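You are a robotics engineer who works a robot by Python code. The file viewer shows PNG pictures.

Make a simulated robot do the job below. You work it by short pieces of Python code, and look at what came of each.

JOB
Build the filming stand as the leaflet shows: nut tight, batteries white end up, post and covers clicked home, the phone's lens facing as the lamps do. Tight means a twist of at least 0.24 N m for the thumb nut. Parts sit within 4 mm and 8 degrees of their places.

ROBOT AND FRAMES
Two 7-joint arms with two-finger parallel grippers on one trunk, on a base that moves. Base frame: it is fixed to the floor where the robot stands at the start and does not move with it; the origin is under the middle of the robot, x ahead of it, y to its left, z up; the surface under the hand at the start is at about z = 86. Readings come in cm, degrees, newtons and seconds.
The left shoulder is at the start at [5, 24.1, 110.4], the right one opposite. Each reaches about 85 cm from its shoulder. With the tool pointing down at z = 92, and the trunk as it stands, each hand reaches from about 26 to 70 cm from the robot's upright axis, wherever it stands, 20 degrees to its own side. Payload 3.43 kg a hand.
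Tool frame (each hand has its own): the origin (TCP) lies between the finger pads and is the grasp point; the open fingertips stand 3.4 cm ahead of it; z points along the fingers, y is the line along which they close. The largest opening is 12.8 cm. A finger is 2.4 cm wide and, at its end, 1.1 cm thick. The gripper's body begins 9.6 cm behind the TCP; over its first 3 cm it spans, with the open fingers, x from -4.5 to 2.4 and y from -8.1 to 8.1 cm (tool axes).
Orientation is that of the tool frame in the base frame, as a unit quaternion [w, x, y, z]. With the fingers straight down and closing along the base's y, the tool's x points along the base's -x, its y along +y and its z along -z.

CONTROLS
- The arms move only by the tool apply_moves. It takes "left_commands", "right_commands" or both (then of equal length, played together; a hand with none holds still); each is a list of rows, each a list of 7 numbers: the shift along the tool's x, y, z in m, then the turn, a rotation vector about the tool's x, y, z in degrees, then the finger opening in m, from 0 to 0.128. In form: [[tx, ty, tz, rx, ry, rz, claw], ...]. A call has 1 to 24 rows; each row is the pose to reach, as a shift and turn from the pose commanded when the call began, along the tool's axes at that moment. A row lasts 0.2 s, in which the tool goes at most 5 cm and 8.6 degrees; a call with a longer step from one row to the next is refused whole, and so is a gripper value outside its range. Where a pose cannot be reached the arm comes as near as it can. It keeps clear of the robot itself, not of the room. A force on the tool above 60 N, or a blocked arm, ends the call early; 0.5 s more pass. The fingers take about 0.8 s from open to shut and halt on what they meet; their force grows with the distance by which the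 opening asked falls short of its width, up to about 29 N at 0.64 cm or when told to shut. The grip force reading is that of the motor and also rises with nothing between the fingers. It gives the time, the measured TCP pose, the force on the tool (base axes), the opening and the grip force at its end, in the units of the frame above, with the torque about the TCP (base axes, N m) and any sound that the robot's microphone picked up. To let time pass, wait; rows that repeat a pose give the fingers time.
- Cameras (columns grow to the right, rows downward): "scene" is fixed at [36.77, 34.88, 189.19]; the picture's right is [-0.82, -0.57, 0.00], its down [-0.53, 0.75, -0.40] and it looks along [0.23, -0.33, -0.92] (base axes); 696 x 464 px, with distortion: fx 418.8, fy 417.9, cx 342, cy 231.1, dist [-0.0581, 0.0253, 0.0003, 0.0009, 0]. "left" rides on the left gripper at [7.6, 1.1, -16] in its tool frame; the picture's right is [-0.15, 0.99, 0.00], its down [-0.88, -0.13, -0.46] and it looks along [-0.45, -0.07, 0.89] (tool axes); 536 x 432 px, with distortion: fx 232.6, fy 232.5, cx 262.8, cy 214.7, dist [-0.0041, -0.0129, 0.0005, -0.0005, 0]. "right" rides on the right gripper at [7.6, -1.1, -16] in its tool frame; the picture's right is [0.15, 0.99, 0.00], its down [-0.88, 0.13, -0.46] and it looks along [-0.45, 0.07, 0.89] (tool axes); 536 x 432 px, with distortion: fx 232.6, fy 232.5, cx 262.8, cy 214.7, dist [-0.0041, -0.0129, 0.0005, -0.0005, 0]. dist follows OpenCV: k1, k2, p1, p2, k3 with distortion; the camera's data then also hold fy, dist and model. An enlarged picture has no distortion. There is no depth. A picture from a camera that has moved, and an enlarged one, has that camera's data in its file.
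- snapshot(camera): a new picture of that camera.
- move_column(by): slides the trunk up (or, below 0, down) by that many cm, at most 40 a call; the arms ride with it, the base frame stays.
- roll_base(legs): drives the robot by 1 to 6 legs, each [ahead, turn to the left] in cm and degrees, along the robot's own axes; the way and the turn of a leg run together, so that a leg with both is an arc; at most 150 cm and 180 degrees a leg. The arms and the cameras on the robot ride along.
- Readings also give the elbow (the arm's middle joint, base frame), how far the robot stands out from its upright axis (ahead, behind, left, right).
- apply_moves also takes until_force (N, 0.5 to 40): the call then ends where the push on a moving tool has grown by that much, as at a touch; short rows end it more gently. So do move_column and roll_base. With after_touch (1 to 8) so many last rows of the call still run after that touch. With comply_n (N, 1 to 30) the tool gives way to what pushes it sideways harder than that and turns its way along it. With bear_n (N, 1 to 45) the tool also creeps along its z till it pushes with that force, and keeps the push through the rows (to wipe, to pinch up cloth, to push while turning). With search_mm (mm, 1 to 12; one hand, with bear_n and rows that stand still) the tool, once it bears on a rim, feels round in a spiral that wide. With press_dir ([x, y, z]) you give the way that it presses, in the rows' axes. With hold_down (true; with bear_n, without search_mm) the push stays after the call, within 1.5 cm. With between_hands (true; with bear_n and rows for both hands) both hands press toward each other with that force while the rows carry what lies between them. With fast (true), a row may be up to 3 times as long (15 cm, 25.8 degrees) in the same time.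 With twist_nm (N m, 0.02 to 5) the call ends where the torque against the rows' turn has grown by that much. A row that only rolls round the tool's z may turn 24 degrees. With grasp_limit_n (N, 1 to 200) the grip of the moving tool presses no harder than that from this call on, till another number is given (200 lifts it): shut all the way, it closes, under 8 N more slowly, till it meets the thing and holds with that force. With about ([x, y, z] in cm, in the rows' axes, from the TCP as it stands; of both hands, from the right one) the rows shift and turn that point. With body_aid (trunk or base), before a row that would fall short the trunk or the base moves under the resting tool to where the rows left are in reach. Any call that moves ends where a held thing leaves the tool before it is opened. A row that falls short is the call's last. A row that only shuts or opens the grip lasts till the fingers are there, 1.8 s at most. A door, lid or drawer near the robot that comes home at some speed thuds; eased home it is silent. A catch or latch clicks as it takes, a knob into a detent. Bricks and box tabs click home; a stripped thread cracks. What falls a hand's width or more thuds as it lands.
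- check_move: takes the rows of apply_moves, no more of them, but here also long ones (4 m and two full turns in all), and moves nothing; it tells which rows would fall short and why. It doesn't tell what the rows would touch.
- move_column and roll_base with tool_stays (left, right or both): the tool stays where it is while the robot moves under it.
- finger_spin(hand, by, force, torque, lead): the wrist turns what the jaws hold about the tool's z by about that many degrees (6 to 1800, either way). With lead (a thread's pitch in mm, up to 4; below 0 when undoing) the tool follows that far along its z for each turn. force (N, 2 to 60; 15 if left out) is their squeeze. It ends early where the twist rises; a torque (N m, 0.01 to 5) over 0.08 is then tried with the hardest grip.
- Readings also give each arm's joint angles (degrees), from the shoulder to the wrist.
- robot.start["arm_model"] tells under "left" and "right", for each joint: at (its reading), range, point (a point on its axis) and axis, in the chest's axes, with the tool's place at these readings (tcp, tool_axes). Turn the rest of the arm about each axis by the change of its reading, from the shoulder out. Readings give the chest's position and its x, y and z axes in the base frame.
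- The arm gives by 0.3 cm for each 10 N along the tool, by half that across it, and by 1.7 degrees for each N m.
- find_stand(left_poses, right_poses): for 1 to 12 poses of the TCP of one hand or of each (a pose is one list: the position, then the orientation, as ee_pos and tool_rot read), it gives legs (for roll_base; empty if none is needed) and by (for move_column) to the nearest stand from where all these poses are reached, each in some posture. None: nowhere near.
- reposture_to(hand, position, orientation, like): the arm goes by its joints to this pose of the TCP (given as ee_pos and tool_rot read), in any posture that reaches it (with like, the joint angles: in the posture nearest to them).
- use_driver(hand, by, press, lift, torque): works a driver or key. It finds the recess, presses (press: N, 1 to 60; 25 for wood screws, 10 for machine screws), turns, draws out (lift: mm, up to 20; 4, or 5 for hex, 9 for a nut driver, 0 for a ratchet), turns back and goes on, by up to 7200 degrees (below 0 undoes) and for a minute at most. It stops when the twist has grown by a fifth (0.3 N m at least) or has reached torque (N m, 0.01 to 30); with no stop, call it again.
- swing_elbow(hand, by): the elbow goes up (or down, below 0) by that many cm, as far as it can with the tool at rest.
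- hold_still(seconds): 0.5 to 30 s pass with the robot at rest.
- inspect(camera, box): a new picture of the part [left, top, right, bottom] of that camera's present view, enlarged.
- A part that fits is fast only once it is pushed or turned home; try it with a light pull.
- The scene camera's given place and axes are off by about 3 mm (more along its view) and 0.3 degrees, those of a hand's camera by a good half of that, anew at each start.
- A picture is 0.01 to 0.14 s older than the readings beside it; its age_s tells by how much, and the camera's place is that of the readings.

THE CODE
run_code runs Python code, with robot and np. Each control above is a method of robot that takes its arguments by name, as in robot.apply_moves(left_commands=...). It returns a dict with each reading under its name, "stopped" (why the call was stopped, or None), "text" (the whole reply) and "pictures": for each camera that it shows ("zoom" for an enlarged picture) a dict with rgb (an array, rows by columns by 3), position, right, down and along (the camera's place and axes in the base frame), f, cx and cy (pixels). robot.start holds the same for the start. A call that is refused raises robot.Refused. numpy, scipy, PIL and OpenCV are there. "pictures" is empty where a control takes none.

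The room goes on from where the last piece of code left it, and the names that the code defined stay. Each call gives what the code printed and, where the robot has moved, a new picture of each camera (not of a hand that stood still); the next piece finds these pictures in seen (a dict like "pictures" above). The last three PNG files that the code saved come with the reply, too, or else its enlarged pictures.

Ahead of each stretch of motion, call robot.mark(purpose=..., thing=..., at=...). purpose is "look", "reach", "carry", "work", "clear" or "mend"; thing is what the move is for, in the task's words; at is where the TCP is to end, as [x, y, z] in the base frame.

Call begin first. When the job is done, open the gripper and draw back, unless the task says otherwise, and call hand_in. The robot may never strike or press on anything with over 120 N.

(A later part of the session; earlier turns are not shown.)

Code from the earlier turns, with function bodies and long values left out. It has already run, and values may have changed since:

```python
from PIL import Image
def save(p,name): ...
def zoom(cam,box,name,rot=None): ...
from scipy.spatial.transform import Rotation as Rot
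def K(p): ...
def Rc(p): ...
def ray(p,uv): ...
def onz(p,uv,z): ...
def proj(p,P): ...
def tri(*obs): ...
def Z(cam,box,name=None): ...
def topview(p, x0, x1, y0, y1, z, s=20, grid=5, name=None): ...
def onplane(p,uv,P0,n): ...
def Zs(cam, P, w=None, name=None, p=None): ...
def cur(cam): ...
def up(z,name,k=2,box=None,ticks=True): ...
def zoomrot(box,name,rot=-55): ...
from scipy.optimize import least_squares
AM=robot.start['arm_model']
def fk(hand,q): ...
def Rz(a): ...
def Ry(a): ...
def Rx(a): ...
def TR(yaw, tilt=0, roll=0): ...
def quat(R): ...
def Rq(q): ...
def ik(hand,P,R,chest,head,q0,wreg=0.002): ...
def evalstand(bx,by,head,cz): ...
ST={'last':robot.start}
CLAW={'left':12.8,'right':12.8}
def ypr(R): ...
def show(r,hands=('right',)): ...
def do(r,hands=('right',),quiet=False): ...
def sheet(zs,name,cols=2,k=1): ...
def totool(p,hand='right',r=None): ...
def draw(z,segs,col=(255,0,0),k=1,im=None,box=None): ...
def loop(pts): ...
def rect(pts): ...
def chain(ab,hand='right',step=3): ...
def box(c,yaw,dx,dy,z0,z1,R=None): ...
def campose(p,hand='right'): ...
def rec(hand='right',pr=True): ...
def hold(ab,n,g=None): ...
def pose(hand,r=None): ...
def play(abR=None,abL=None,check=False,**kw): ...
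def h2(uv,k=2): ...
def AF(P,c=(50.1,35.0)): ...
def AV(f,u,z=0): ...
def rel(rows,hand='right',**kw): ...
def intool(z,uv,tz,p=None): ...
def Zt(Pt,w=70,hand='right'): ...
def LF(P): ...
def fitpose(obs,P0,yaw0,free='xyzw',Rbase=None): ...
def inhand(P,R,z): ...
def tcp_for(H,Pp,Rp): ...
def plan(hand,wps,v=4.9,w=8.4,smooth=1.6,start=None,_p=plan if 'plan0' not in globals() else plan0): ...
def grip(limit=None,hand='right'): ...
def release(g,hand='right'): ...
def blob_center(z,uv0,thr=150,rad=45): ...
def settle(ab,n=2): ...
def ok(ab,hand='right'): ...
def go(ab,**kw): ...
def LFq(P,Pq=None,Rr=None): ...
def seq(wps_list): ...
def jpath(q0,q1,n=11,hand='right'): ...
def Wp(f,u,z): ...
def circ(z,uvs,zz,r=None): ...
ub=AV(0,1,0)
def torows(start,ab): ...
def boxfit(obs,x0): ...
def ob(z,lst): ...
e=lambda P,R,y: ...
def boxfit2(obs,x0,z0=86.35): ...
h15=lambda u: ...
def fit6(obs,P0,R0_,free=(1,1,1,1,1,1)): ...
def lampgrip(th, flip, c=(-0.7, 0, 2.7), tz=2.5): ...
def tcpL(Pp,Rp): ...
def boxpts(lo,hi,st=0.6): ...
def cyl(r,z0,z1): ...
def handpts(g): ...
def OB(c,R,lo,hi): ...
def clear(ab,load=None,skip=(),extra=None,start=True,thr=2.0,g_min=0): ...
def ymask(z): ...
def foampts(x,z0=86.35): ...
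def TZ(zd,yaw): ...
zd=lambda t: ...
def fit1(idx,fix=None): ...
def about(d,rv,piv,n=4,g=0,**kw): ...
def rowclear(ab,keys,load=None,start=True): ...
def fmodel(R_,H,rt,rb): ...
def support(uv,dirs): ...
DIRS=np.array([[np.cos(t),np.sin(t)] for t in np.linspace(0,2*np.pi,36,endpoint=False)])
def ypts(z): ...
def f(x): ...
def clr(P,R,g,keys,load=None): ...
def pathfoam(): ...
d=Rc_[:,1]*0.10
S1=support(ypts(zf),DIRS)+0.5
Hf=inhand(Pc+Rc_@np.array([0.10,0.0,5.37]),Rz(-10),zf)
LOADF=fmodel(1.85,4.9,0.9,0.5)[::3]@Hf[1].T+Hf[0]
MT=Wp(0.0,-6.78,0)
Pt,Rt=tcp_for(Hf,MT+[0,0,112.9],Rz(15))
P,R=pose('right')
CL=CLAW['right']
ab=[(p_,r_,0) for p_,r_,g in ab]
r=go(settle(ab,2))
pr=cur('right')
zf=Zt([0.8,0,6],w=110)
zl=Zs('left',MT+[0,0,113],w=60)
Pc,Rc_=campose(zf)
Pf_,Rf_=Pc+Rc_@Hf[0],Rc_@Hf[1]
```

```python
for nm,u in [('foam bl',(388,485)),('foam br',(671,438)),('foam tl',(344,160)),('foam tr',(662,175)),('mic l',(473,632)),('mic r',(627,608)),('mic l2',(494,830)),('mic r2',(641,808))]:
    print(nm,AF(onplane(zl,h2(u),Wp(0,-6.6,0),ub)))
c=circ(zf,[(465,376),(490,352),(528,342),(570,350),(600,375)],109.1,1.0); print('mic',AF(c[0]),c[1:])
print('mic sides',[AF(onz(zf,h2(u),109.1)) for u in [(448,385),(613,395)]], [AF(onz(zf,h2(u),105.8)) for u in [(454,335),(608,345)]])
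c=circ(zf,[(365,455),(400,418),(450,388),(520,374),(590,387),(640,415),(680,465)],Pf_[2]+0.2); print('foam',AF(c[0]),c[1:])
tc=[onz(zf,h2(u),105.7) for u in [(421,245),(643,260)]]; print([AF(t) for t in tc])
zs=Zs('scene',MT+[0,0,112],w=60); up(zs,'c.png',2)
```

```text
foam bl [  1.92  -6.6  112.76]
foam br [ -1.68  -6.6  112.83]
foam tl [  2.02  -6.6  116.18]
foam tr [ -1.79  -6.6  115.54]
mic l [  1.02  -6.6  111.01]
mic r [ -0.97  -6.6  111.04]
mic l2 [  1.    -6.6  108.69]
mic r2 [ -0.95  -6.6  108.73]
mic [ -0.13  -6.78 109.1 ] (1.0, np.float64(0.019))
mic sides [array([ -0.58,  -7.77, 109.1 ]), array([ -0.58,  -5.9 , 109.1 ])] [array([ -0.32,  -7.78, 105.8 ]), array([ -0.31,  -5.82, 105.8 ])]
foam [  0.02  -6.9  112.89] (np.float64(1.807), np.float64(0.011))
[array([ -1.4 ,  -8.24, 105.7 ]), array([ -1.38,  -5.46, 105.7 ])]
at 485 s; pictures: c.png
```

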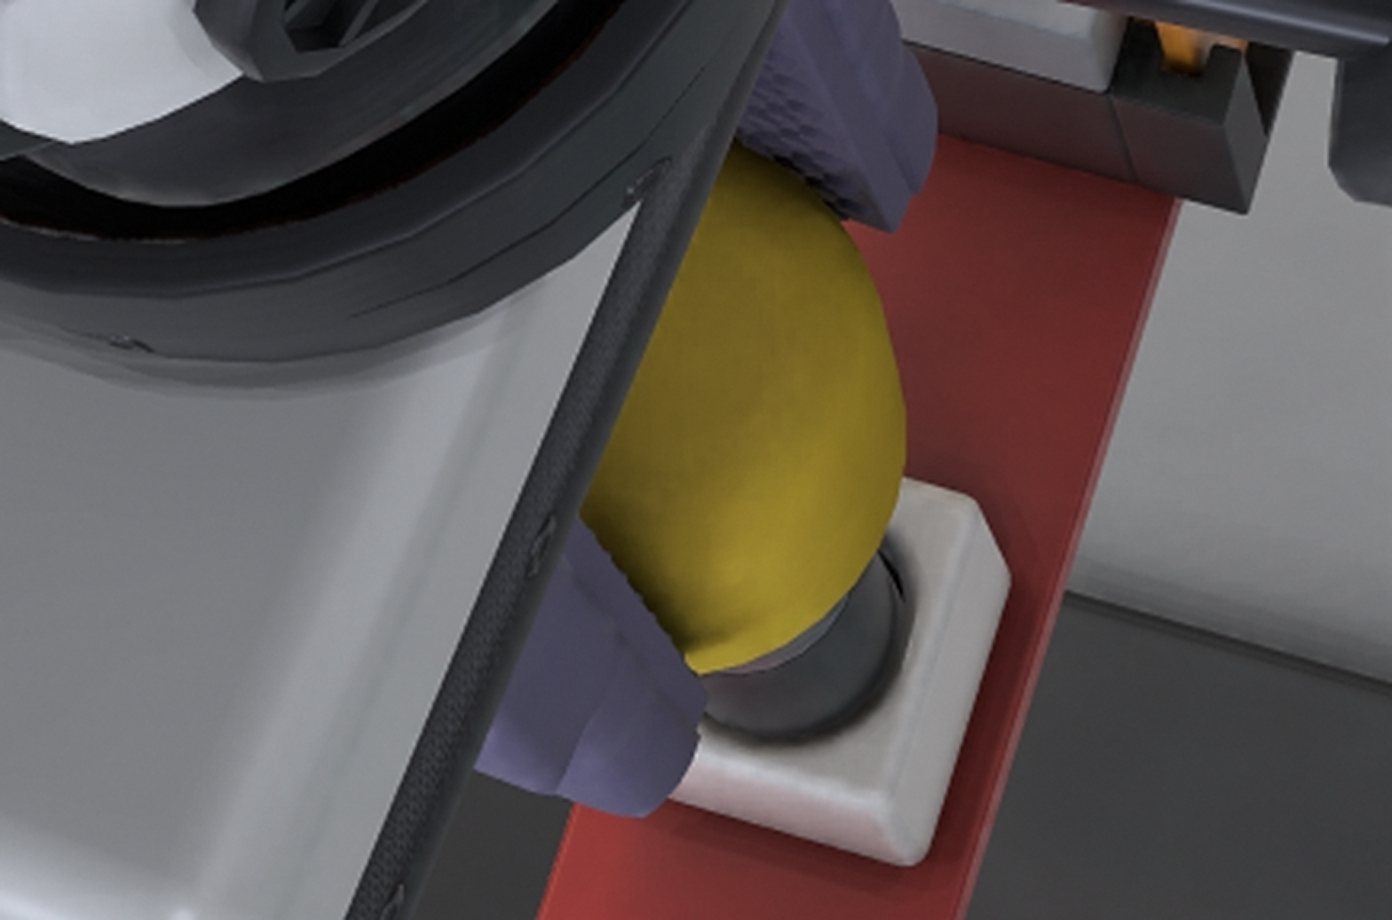

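```python
d=AV(-0.19,0.05,-0.8)
r=rel([(d*0.6,0),(d,0),(d,0)])
pr=cur('right'); ST['pic_right']=pr
zf=Zt([0.8,0,6],w=80); up(zf,'a.png',2)
zl=Zs('left',MT+[0,0,112],w=44); up(zl,'b.png',2)
Pc,Rc_=campose(zf); Pf_,Rf_=Pc+Rc_@Hf[0],Rc_@Hf[1]; print(AF(Pf_),Rot.from_matrix(Rf_).as_euler('ZYX',degrees=True))
```

```text
right t 486.1 P [ 52.06  28.67 117.49] ypr [14.59 -0.78  0.22] F [0.0, 0.3, 0.1] M [-0.04, 0.03, 0.01] gap 3.58 gf 7.9 q [143.0, 24.0, -100.3, 90.2, 139.2, -102.2, 71.1] elb [48.95, -0.3, 133.2]
TEXT ["right joints allow a turn about the tool's z of: [120.0, -250.0]", 'stops so far: 1, the hardest at 74 N']
[ -0.3   -6.67 112.1 ] [14.93875149  0.16515893  0.26221745]
at 486 s; pictures: scene, right, a.png, b.png
```

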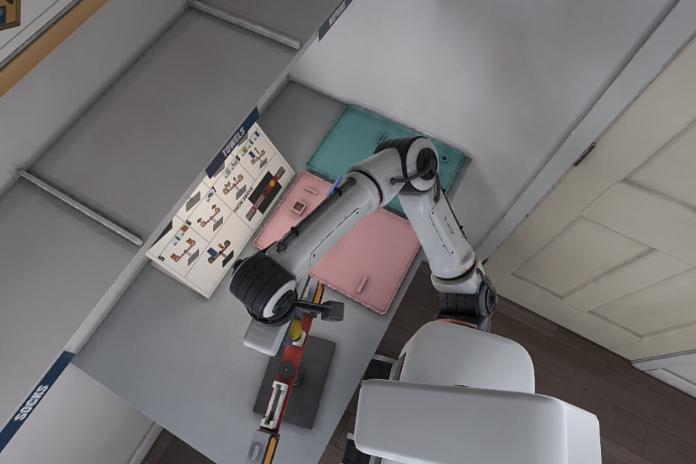

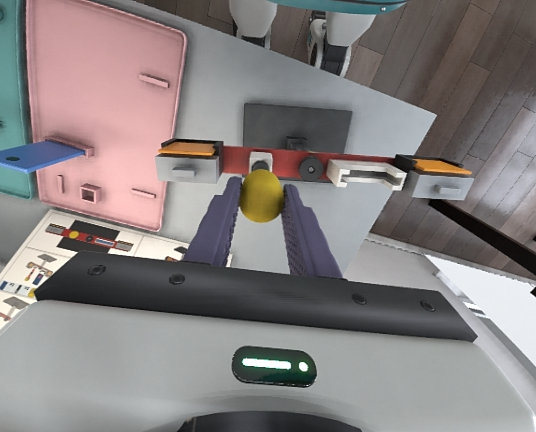

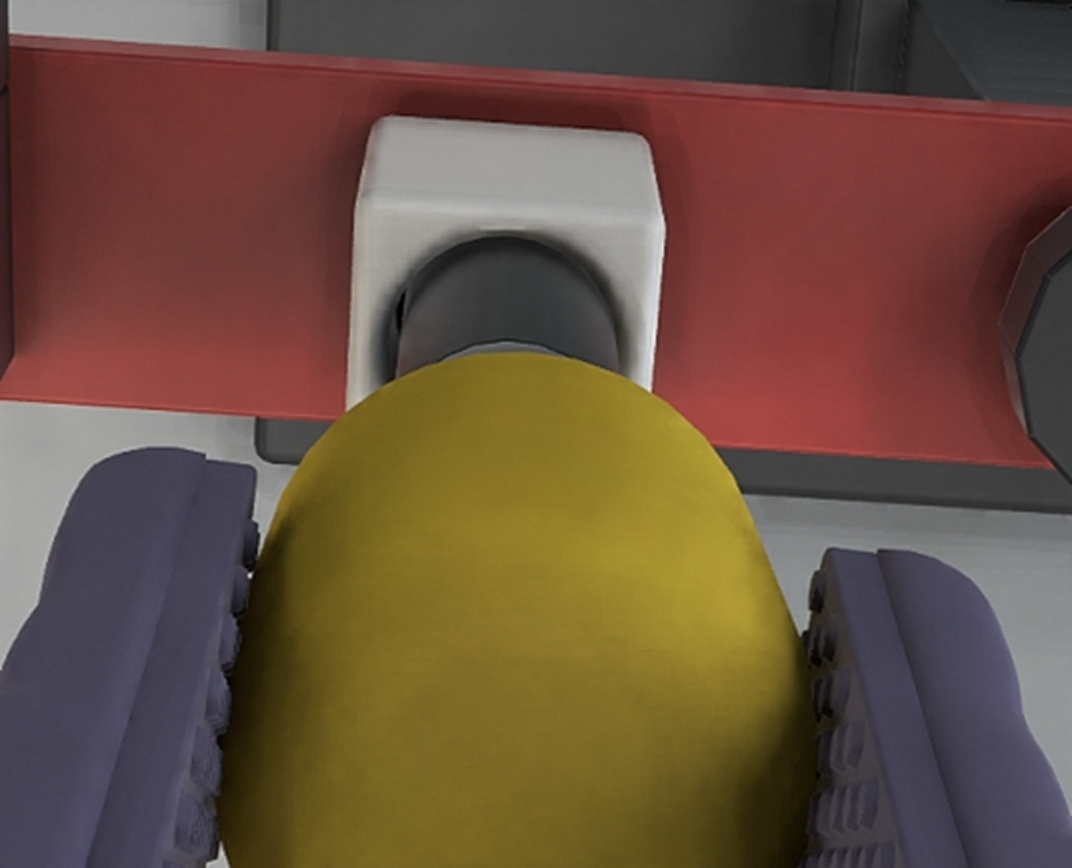

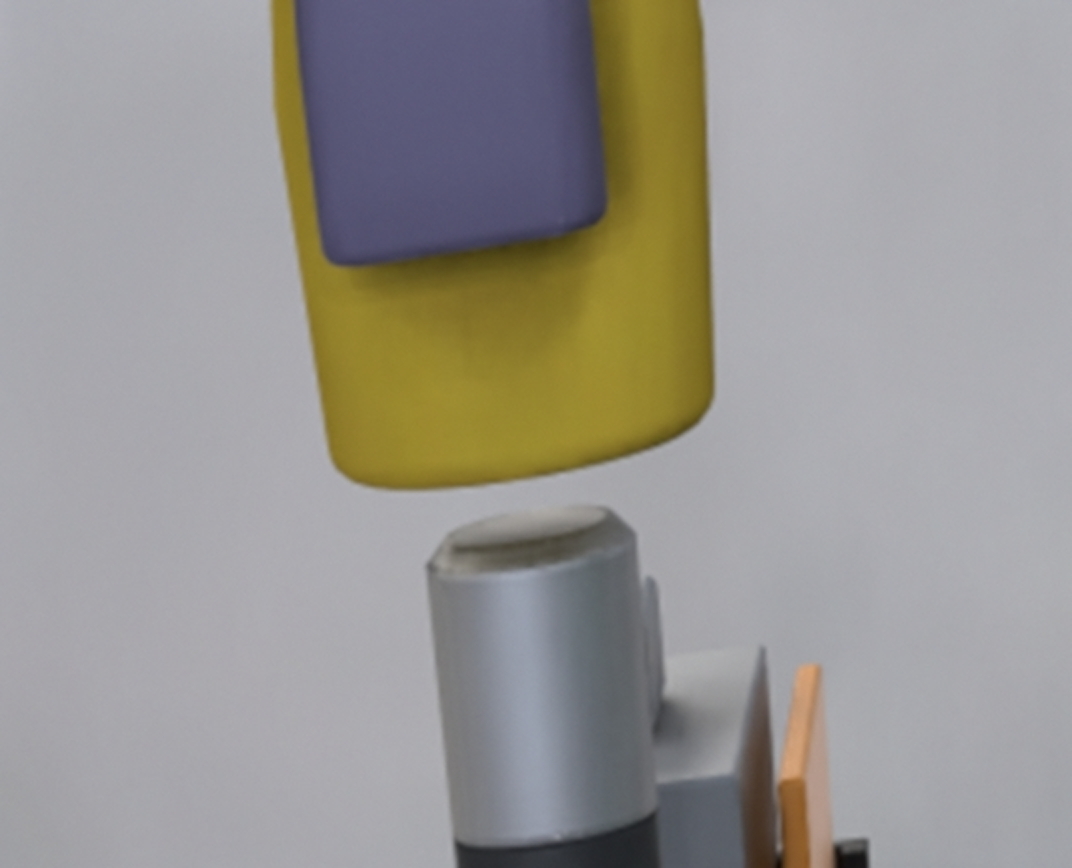

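```python
for nm,u in [('foam bl',(330,452)),('foam br',(715,390)),('mic l',(427,572)),('mic r',(637,538))]:
    print(nm,AF(onplane(zl,h2(u),Wp(0,-6.6,0),ub)))
print('mic sides',[AF(onz(zf,h2(u),107.5)) for u in [(397,360),(619,362)]])
c=circ(zf,[(408,290),(440,255),(480,238),(520,236),(565,252),(600,290)],105.7); print('rim',AF(c[0]),c[1:])
c=circ(zf,[(300,460),(345,410),(420,367),(510,351),(600,367),(680,415),(735,478)],Pf_[2]+0.2); print('foam',AF(c[0]),c[1:])
```

```text
foam bl [  1.83  -6.6  112.09]
foam br [ -1.79  -6.6  112.16]
mic l [  1.03  -6.6  111.01]
mic r [ -0.97  -6.6  111.05]
mic sides [array([ -0.42,  -7.71, 107.5 ]), array([ -0.52,  -5.81, 107.5 ])]
rim [ -0.12  -6.78 105.7 ] (np.float64(1.008), np.float64(0.006))
foam [ -0.04  -6.71 112.3 ] (np.float64(1.827), np.float64(0.011))
at 486 s; pictures: none, as the robot has not moved
```

```python
d=AV(0.0,-0.05,0)
rows=[(d+[0,0,-z],0) for z in (0.25,0.5,0.75,1.0,1.3,1.7,2.1,2.5,2.9,3.3,3.7,4.1,4.5,4.9,5.2)]
r=rel(rows,until_force=3)
pr=cur('right'); ST['pic_right']=pr
zf=Zt([0.8,0,6],w=80); up(zf,'a.png',2)
zl=Zs('left',MT+[0,0,110],w=60); up(zl,'b.png',2)
Pc,Rc_=campose(zf); Pf_,Rf_=Pc+Rc_@Hf[0],Rc_@Hf[1]; print(AF(Pf_),Rot.from_matrix(Rf_).as_euler('ZYX',degrees=True))
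```

```text
right t 487.7 P [ 52.05  28.7  116.66] ypr [14.59 -0.78  0.22] F [0.0, 0.8, -0.5] M [0.0, 0.01, 0.01] gap 3.58 gf 8.2 q [142.5, 24.7, -100.3, 91.9, 138.7, -101.2, 71.7] elb [49.09, -0.39, 133.18]
STOPPED stopped in row 5 (right hand): the force on the tool changed by as much as was asked; the commanded pose now lies on the row's line, as far along as the tool got
TEXT ["right joints allow a turn about the tool's z of: [120.0, -250.0]", 'stops so far: 1, the hardest at 74 N', "stopped in row 5 (right hand): the force on the tool changed by as much as was asked; the commanded pose now lies on the row's line, as far along as the tool got"]
[ -0.28  -6.85 111.28] [14.94549454  0.19682883  0.16597033]
at 488 s; pictures: scene, right, a.png, b.png
```

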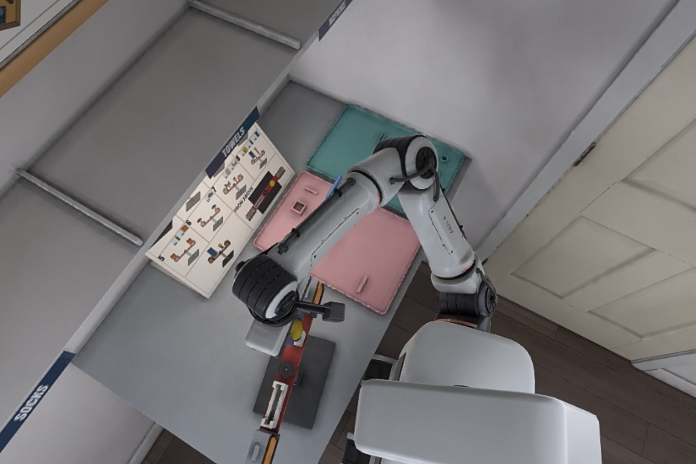

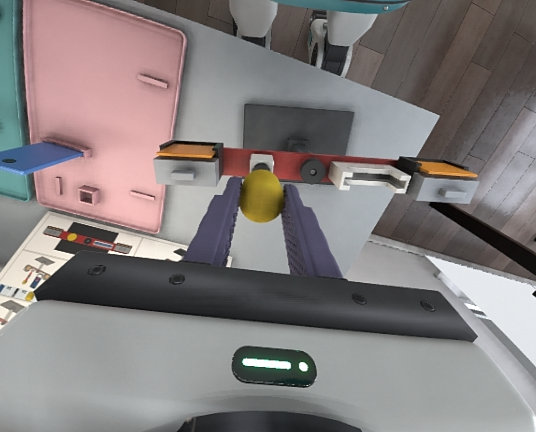

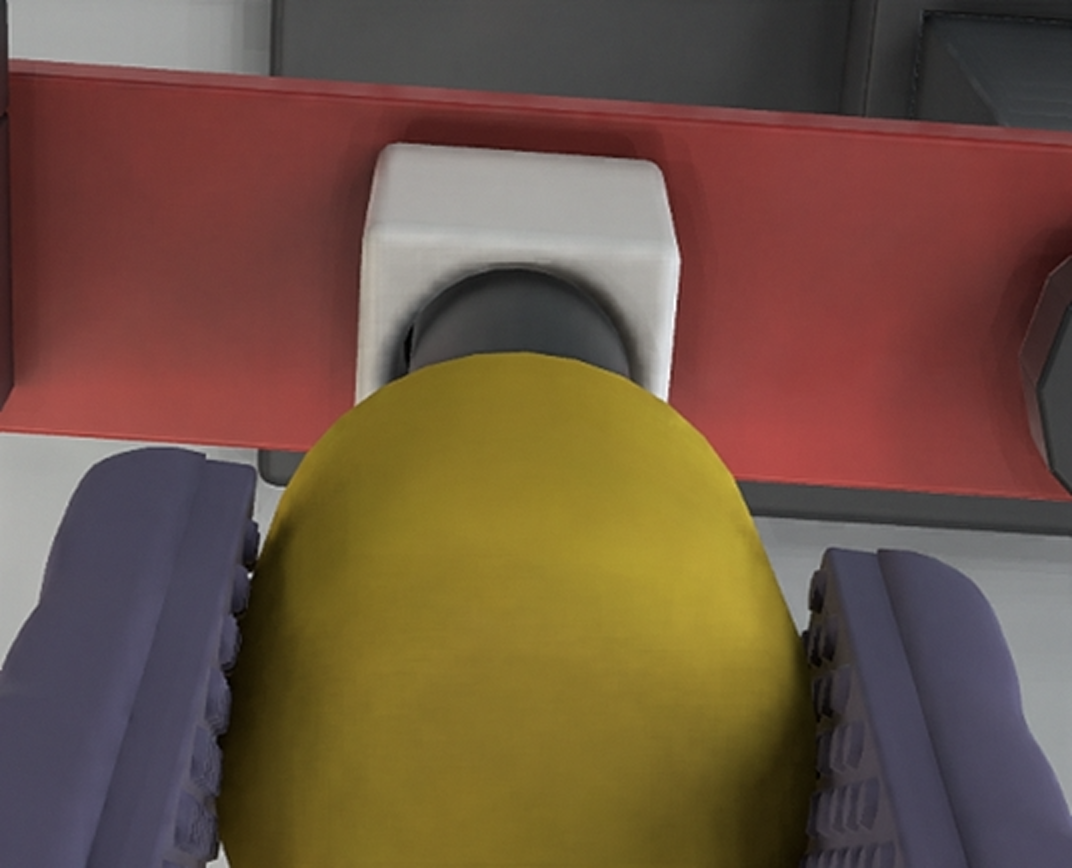

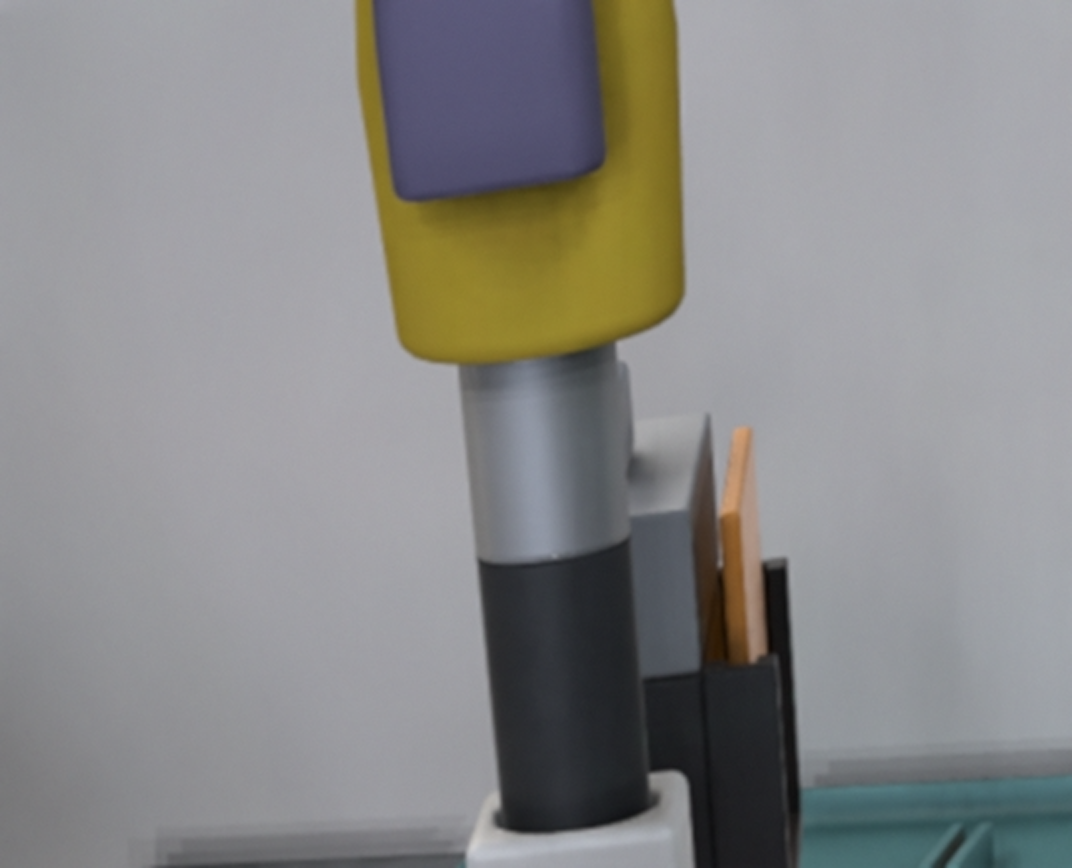

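```python
zl=Zs('left',MT+[0,0,111],w=36); up(zl,'b.png',2)
zs=Zs('scene',MT+[0,0,111],w=50); up(zs,'c.png',2)
c=circ(zf,[(416,330),(448,288),(490,270),(530,269),(578,285),(612,323)],105.7); print('rim',AF(c[0]),c[1:])
print('mic sides',[AF(onz(zf,h2(u),106.5)) for u in [(410,365),(629,365)]])
c=circ(zf,[(300,460),(345,410),(420,367),(510,351),(600,367),(680,415),(735,478)],Pf_[2]+0.2); print('foam',AF(c[0]),c[1:])
r=robot.hold_still(seconds=0.5) if False else None
print(ST['last']['right_contact_force'])
```

```text
rim [ -0.06  -6.86 105.7 ] (np.float64(0.979), np.float64(0.011))
mic sides [array([ -0.32,  -7.79, 106.5 ]), array([ -0.44,  -5.91, 106.5 ])]
foam [ -0.02  -6.9  111.48] (np.float64(1.827), np.float64(0.011))
[0.0, 0.8, -0.5]
at 488 s; pictures: b.png, c.png
```

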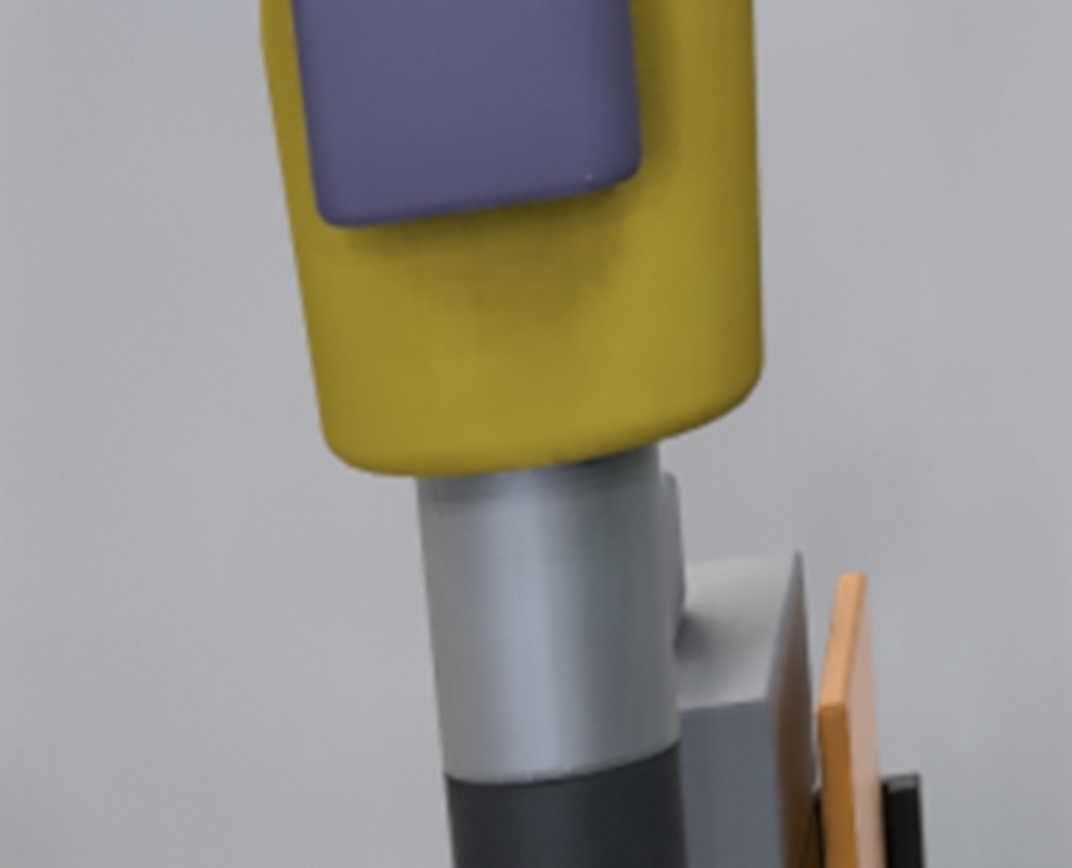

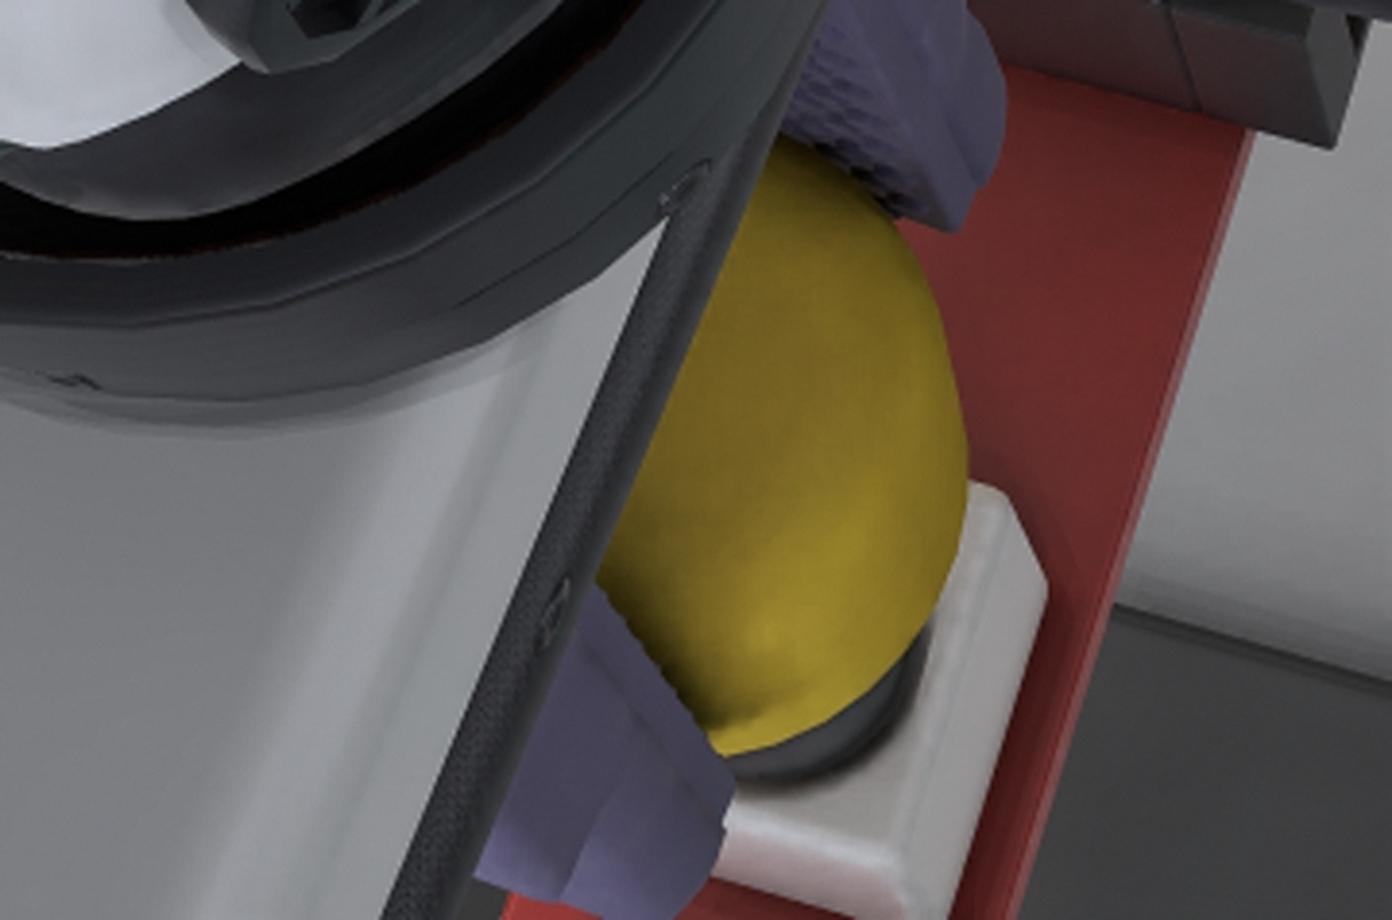

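```python
fs=[AF(onplane(zl,h2(u),Wp(0,-6.6,0),ub)) for u in [(322,428),(764,358),(416,480),(657,442)]]; print(fs)
df=float(np.clip((fs[2][0]+fs[3][0]-fs[0][0]-fs[1][0])/2,-0.1,0.1)); print(df)
d=AV(df,0.06,0)
rows=[(d+[0,0,-z],0) for z in (0.0,0.15,0.35,0.6,0.9,1.3,1.7,2.1,2.5,2.9,3.3,3.7,4.1,4.4)]
r=rel(rows,until_force=5)
pr=cur('right'); ST['pic_right']=pr
zf=Zt([0.8,0,6],w=80); up(zf,'a.png',2)
zl=Zs('left',MT+[0,0,110],w=60); up(zl,'b.png',2)
Pc,Rc_=campose(zf); Pf_,Rf_=Pc+Rc_@Hf[0],Rc_@Hf[1]; print(AF(Pf_),Rot.from_matrix(Rf_).as_euler('ZYX',degrees=True))
```

```text
[array([  1.71,  -6.6 , 111.37]), array([ -1.91,  -6.6 , 111.44]), array([  0.99,  -6.6 , 110.91]), array([ -1.  ,  -6.6 , 110.95])]
0.09499999999999997
right t 490.8 P [ 52.08  28.64 113.59] ypr [14.59 -0.78  0.22] F [0.3, -0.2, 0.8] M [0.05, -0.01, 0.01] gap 3.58 gf 8.6 q [140.1, 26.0, -100.8, 96.9, 136.5, -97.3, 73.6] elb [49.92, -0.67, 132.08]
STOPPED stopped in row 13 (right hand): the force on the tool changed by as much as was asked; the commanded pose now lies on the row's line, as far along as the tool got
TEXT ["right joints allow a turn about the tool's z of: [120.0, -260.0]", 'stops so far: 1, the hardest at 74 N', "stopped in row 13 (right hand): the force on the tool changed by as much as was asked; the commanded pose now lies on the row's line, as far along as the tool got"]
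[ -0.25  -6.55 108.28] [14.96356406  0.13213073  0.19353291]
at 491 s; pictures: scene, right, a.png, b.png
```

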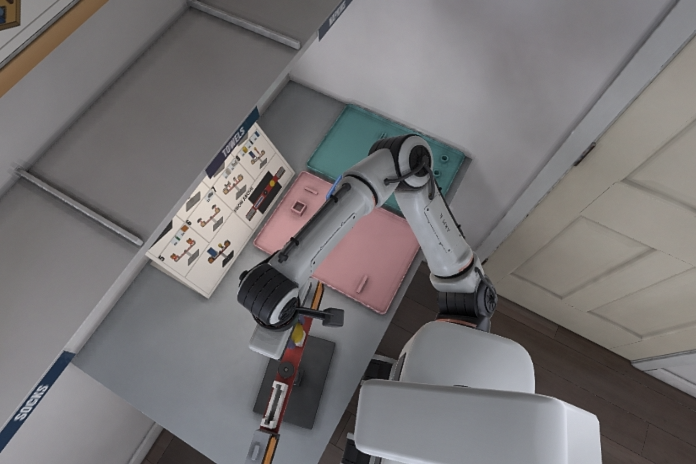

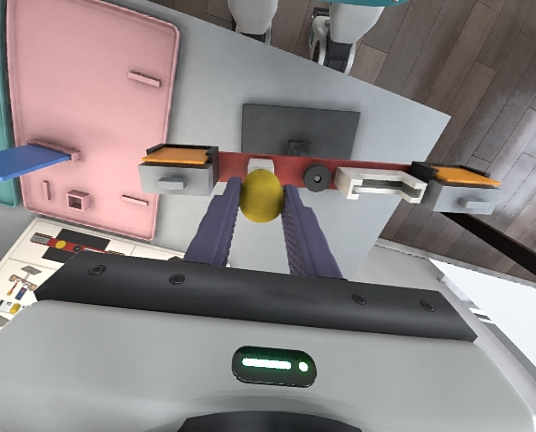

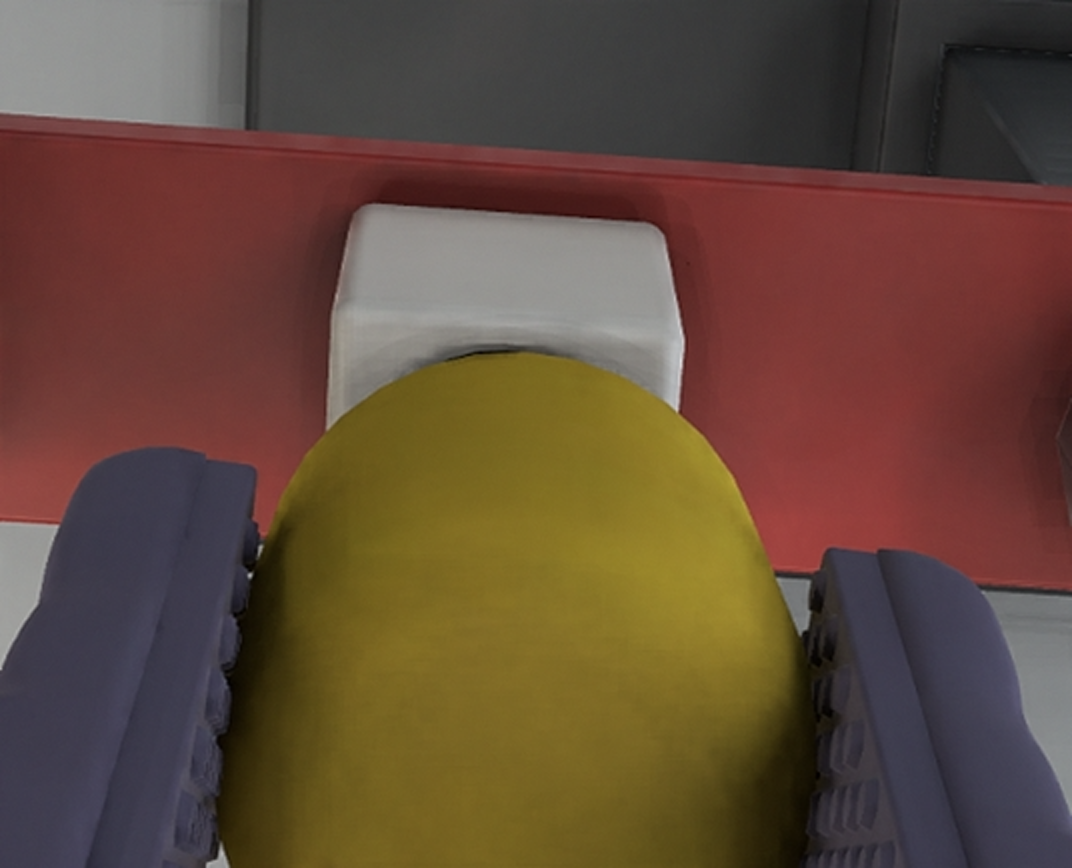

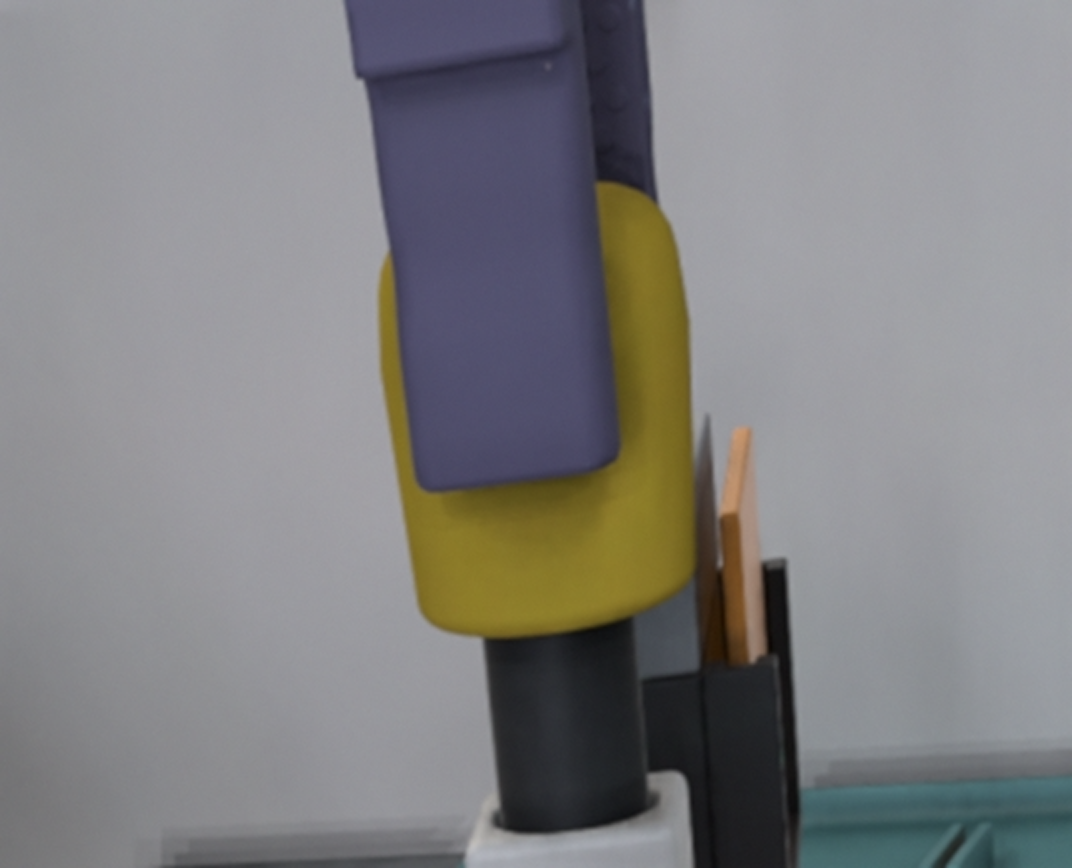

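```python
sc=cur('scene')
z1=Z('scene',[196,232,244,272]); up(z1,'a.png',2)
Image.fromarray(np.asarray(cur('left')['rgb']).astype(np.uint8)).resize((1072,864)).save('b.png')
print([AF(onplane(zl,h2(u),Wp(0,-6.6,0),ub)) for u in [(420,608),(695,572),(610,181),(498,822),(655,800)]])
```

```text
[array([  1.78,  -6.6 , 108.22]), array([ -1.8 ,  -6.6 , 108.24]), array([ -1.1 ,  -6.6 , 112.66]), array([  1.04,  -6.6 , 105.52]), array([ -1.07,  -6.6 , 105.57])]
at 491 s; pictures: a.png, b.png
```

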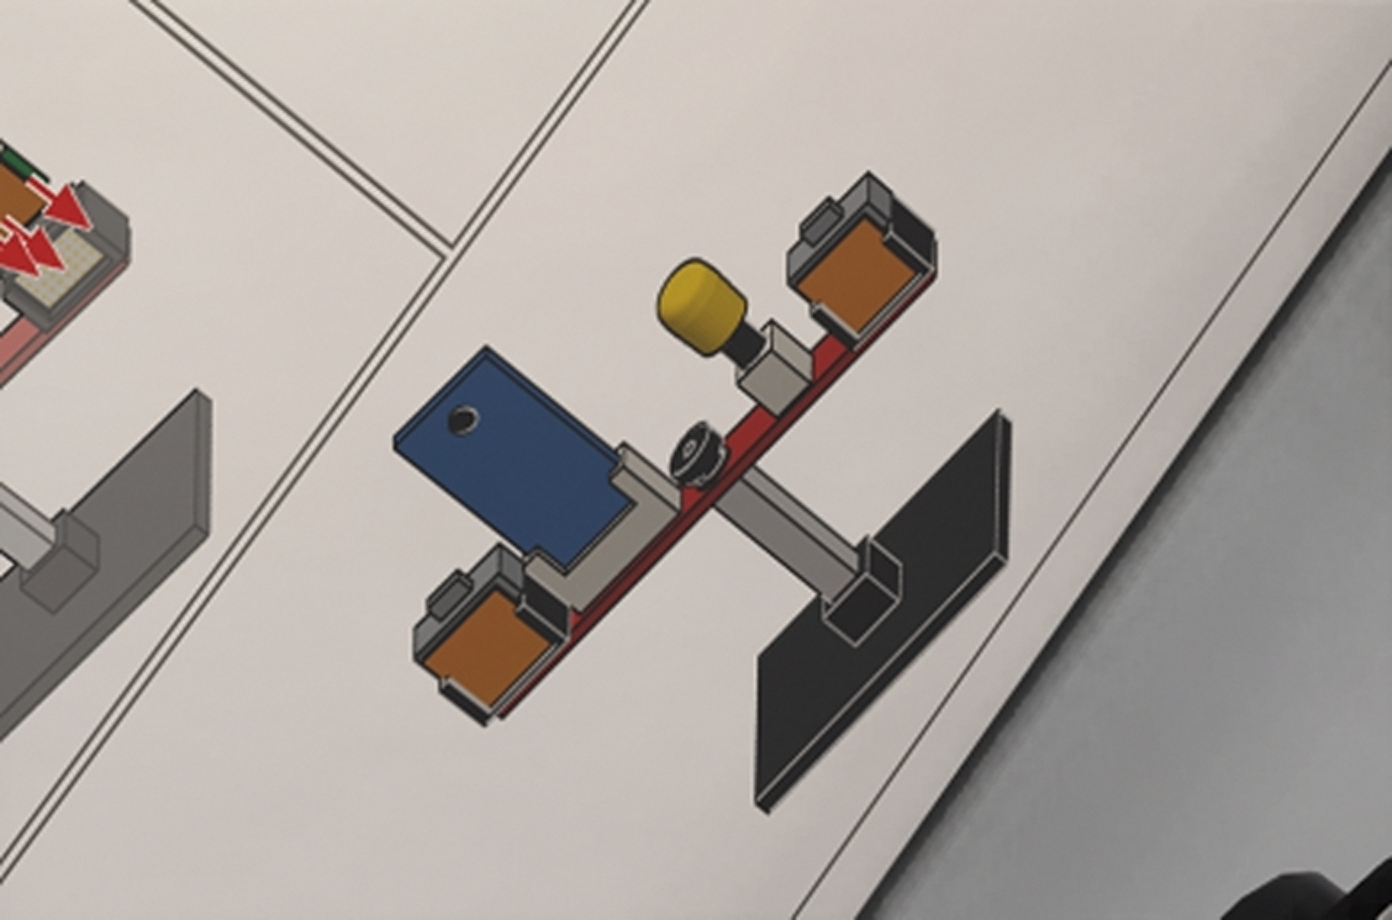

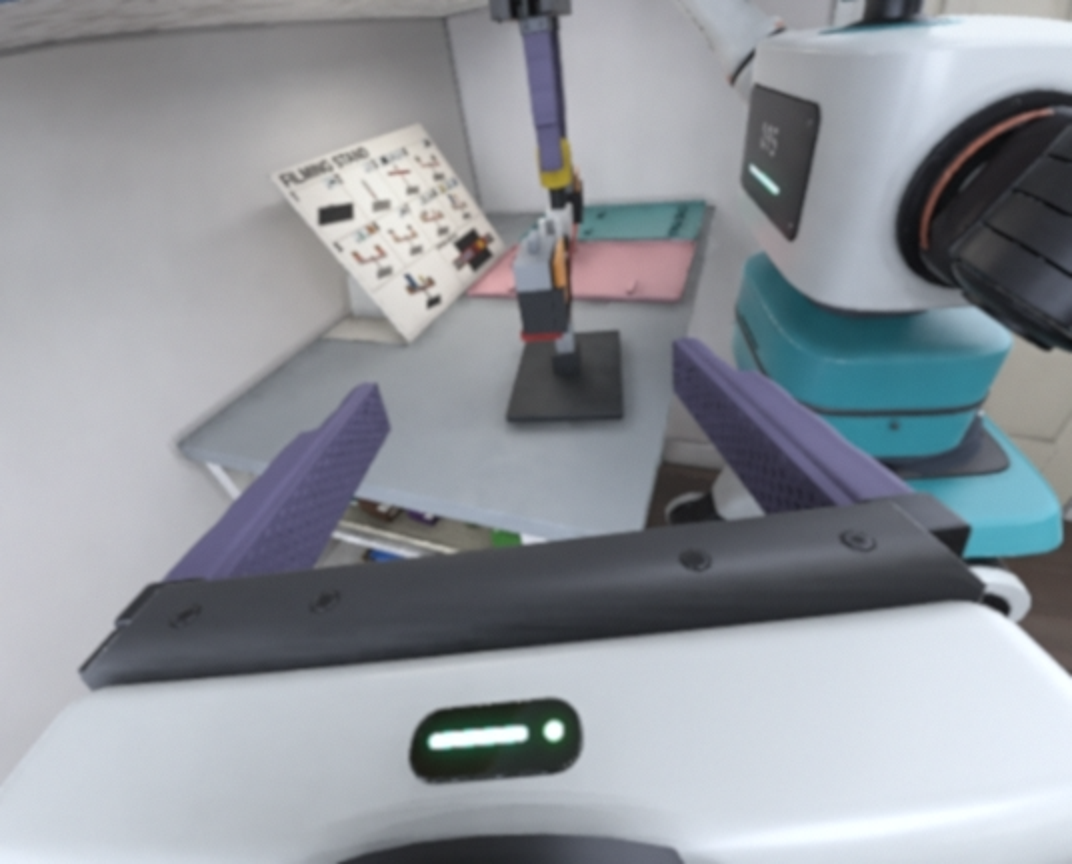

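```python
robot.mark(purpose='work',thing='foam cover',at=[float(x) for x in pose('right')[0]-[0,0,0.2]])
d=AV(0.02,-0.04,0)
rows=[(d+[0,0,-z],0) for z in (0.12,0.24,0.36,0.48,0.6,0.75,0.9,1.05,1.2)]
r=rel(rows,until_force=9)
pr=cur('right'); ST['pic_right']=pr
zl=Zs('left',MT+[0,0,110],w=60); up(zl,'b.png',2)
up(z1,'a.png',6,box=(310,110,430,220))
Pc,Rc_=campose(pr); Pf_,Rf_=Pc+Rc_@Hf[0],Rc_@Hf[1]; print(AF(Pf_))
```

```text
right t 492.1 P [ 52.11  28.62 113.59] ypr [14.59 -0.78  0.22] F [-1.4, -0.5, 2.3] M [0.02, 0.04, 0.0] gap 3.58 gf 7.6 q [139.9, 26.1, -100.6, 96.9, 136.4, -97.4, 73.6] elb [49.92, -0.67, 132.08]
STOPPED stopped in row 4 (right hand): the force on the tool changed by as much as was asked; the commanded pose now lies on the row's line, as far along as the tool got
TEXT ["right joints allow a turn about the tool's z of: [120.0, -260.0]", 'stops so far: 1, the hardest at 74 N', "stopped in row 4 (right hand): the force on the tool changed by as much as was asked; the commanded pose now lies on the row's line, as far along as the tool got"]
[ -0.24  -6.58 108.28]
at 492 s; pictures: scene, b.png, a.png
```

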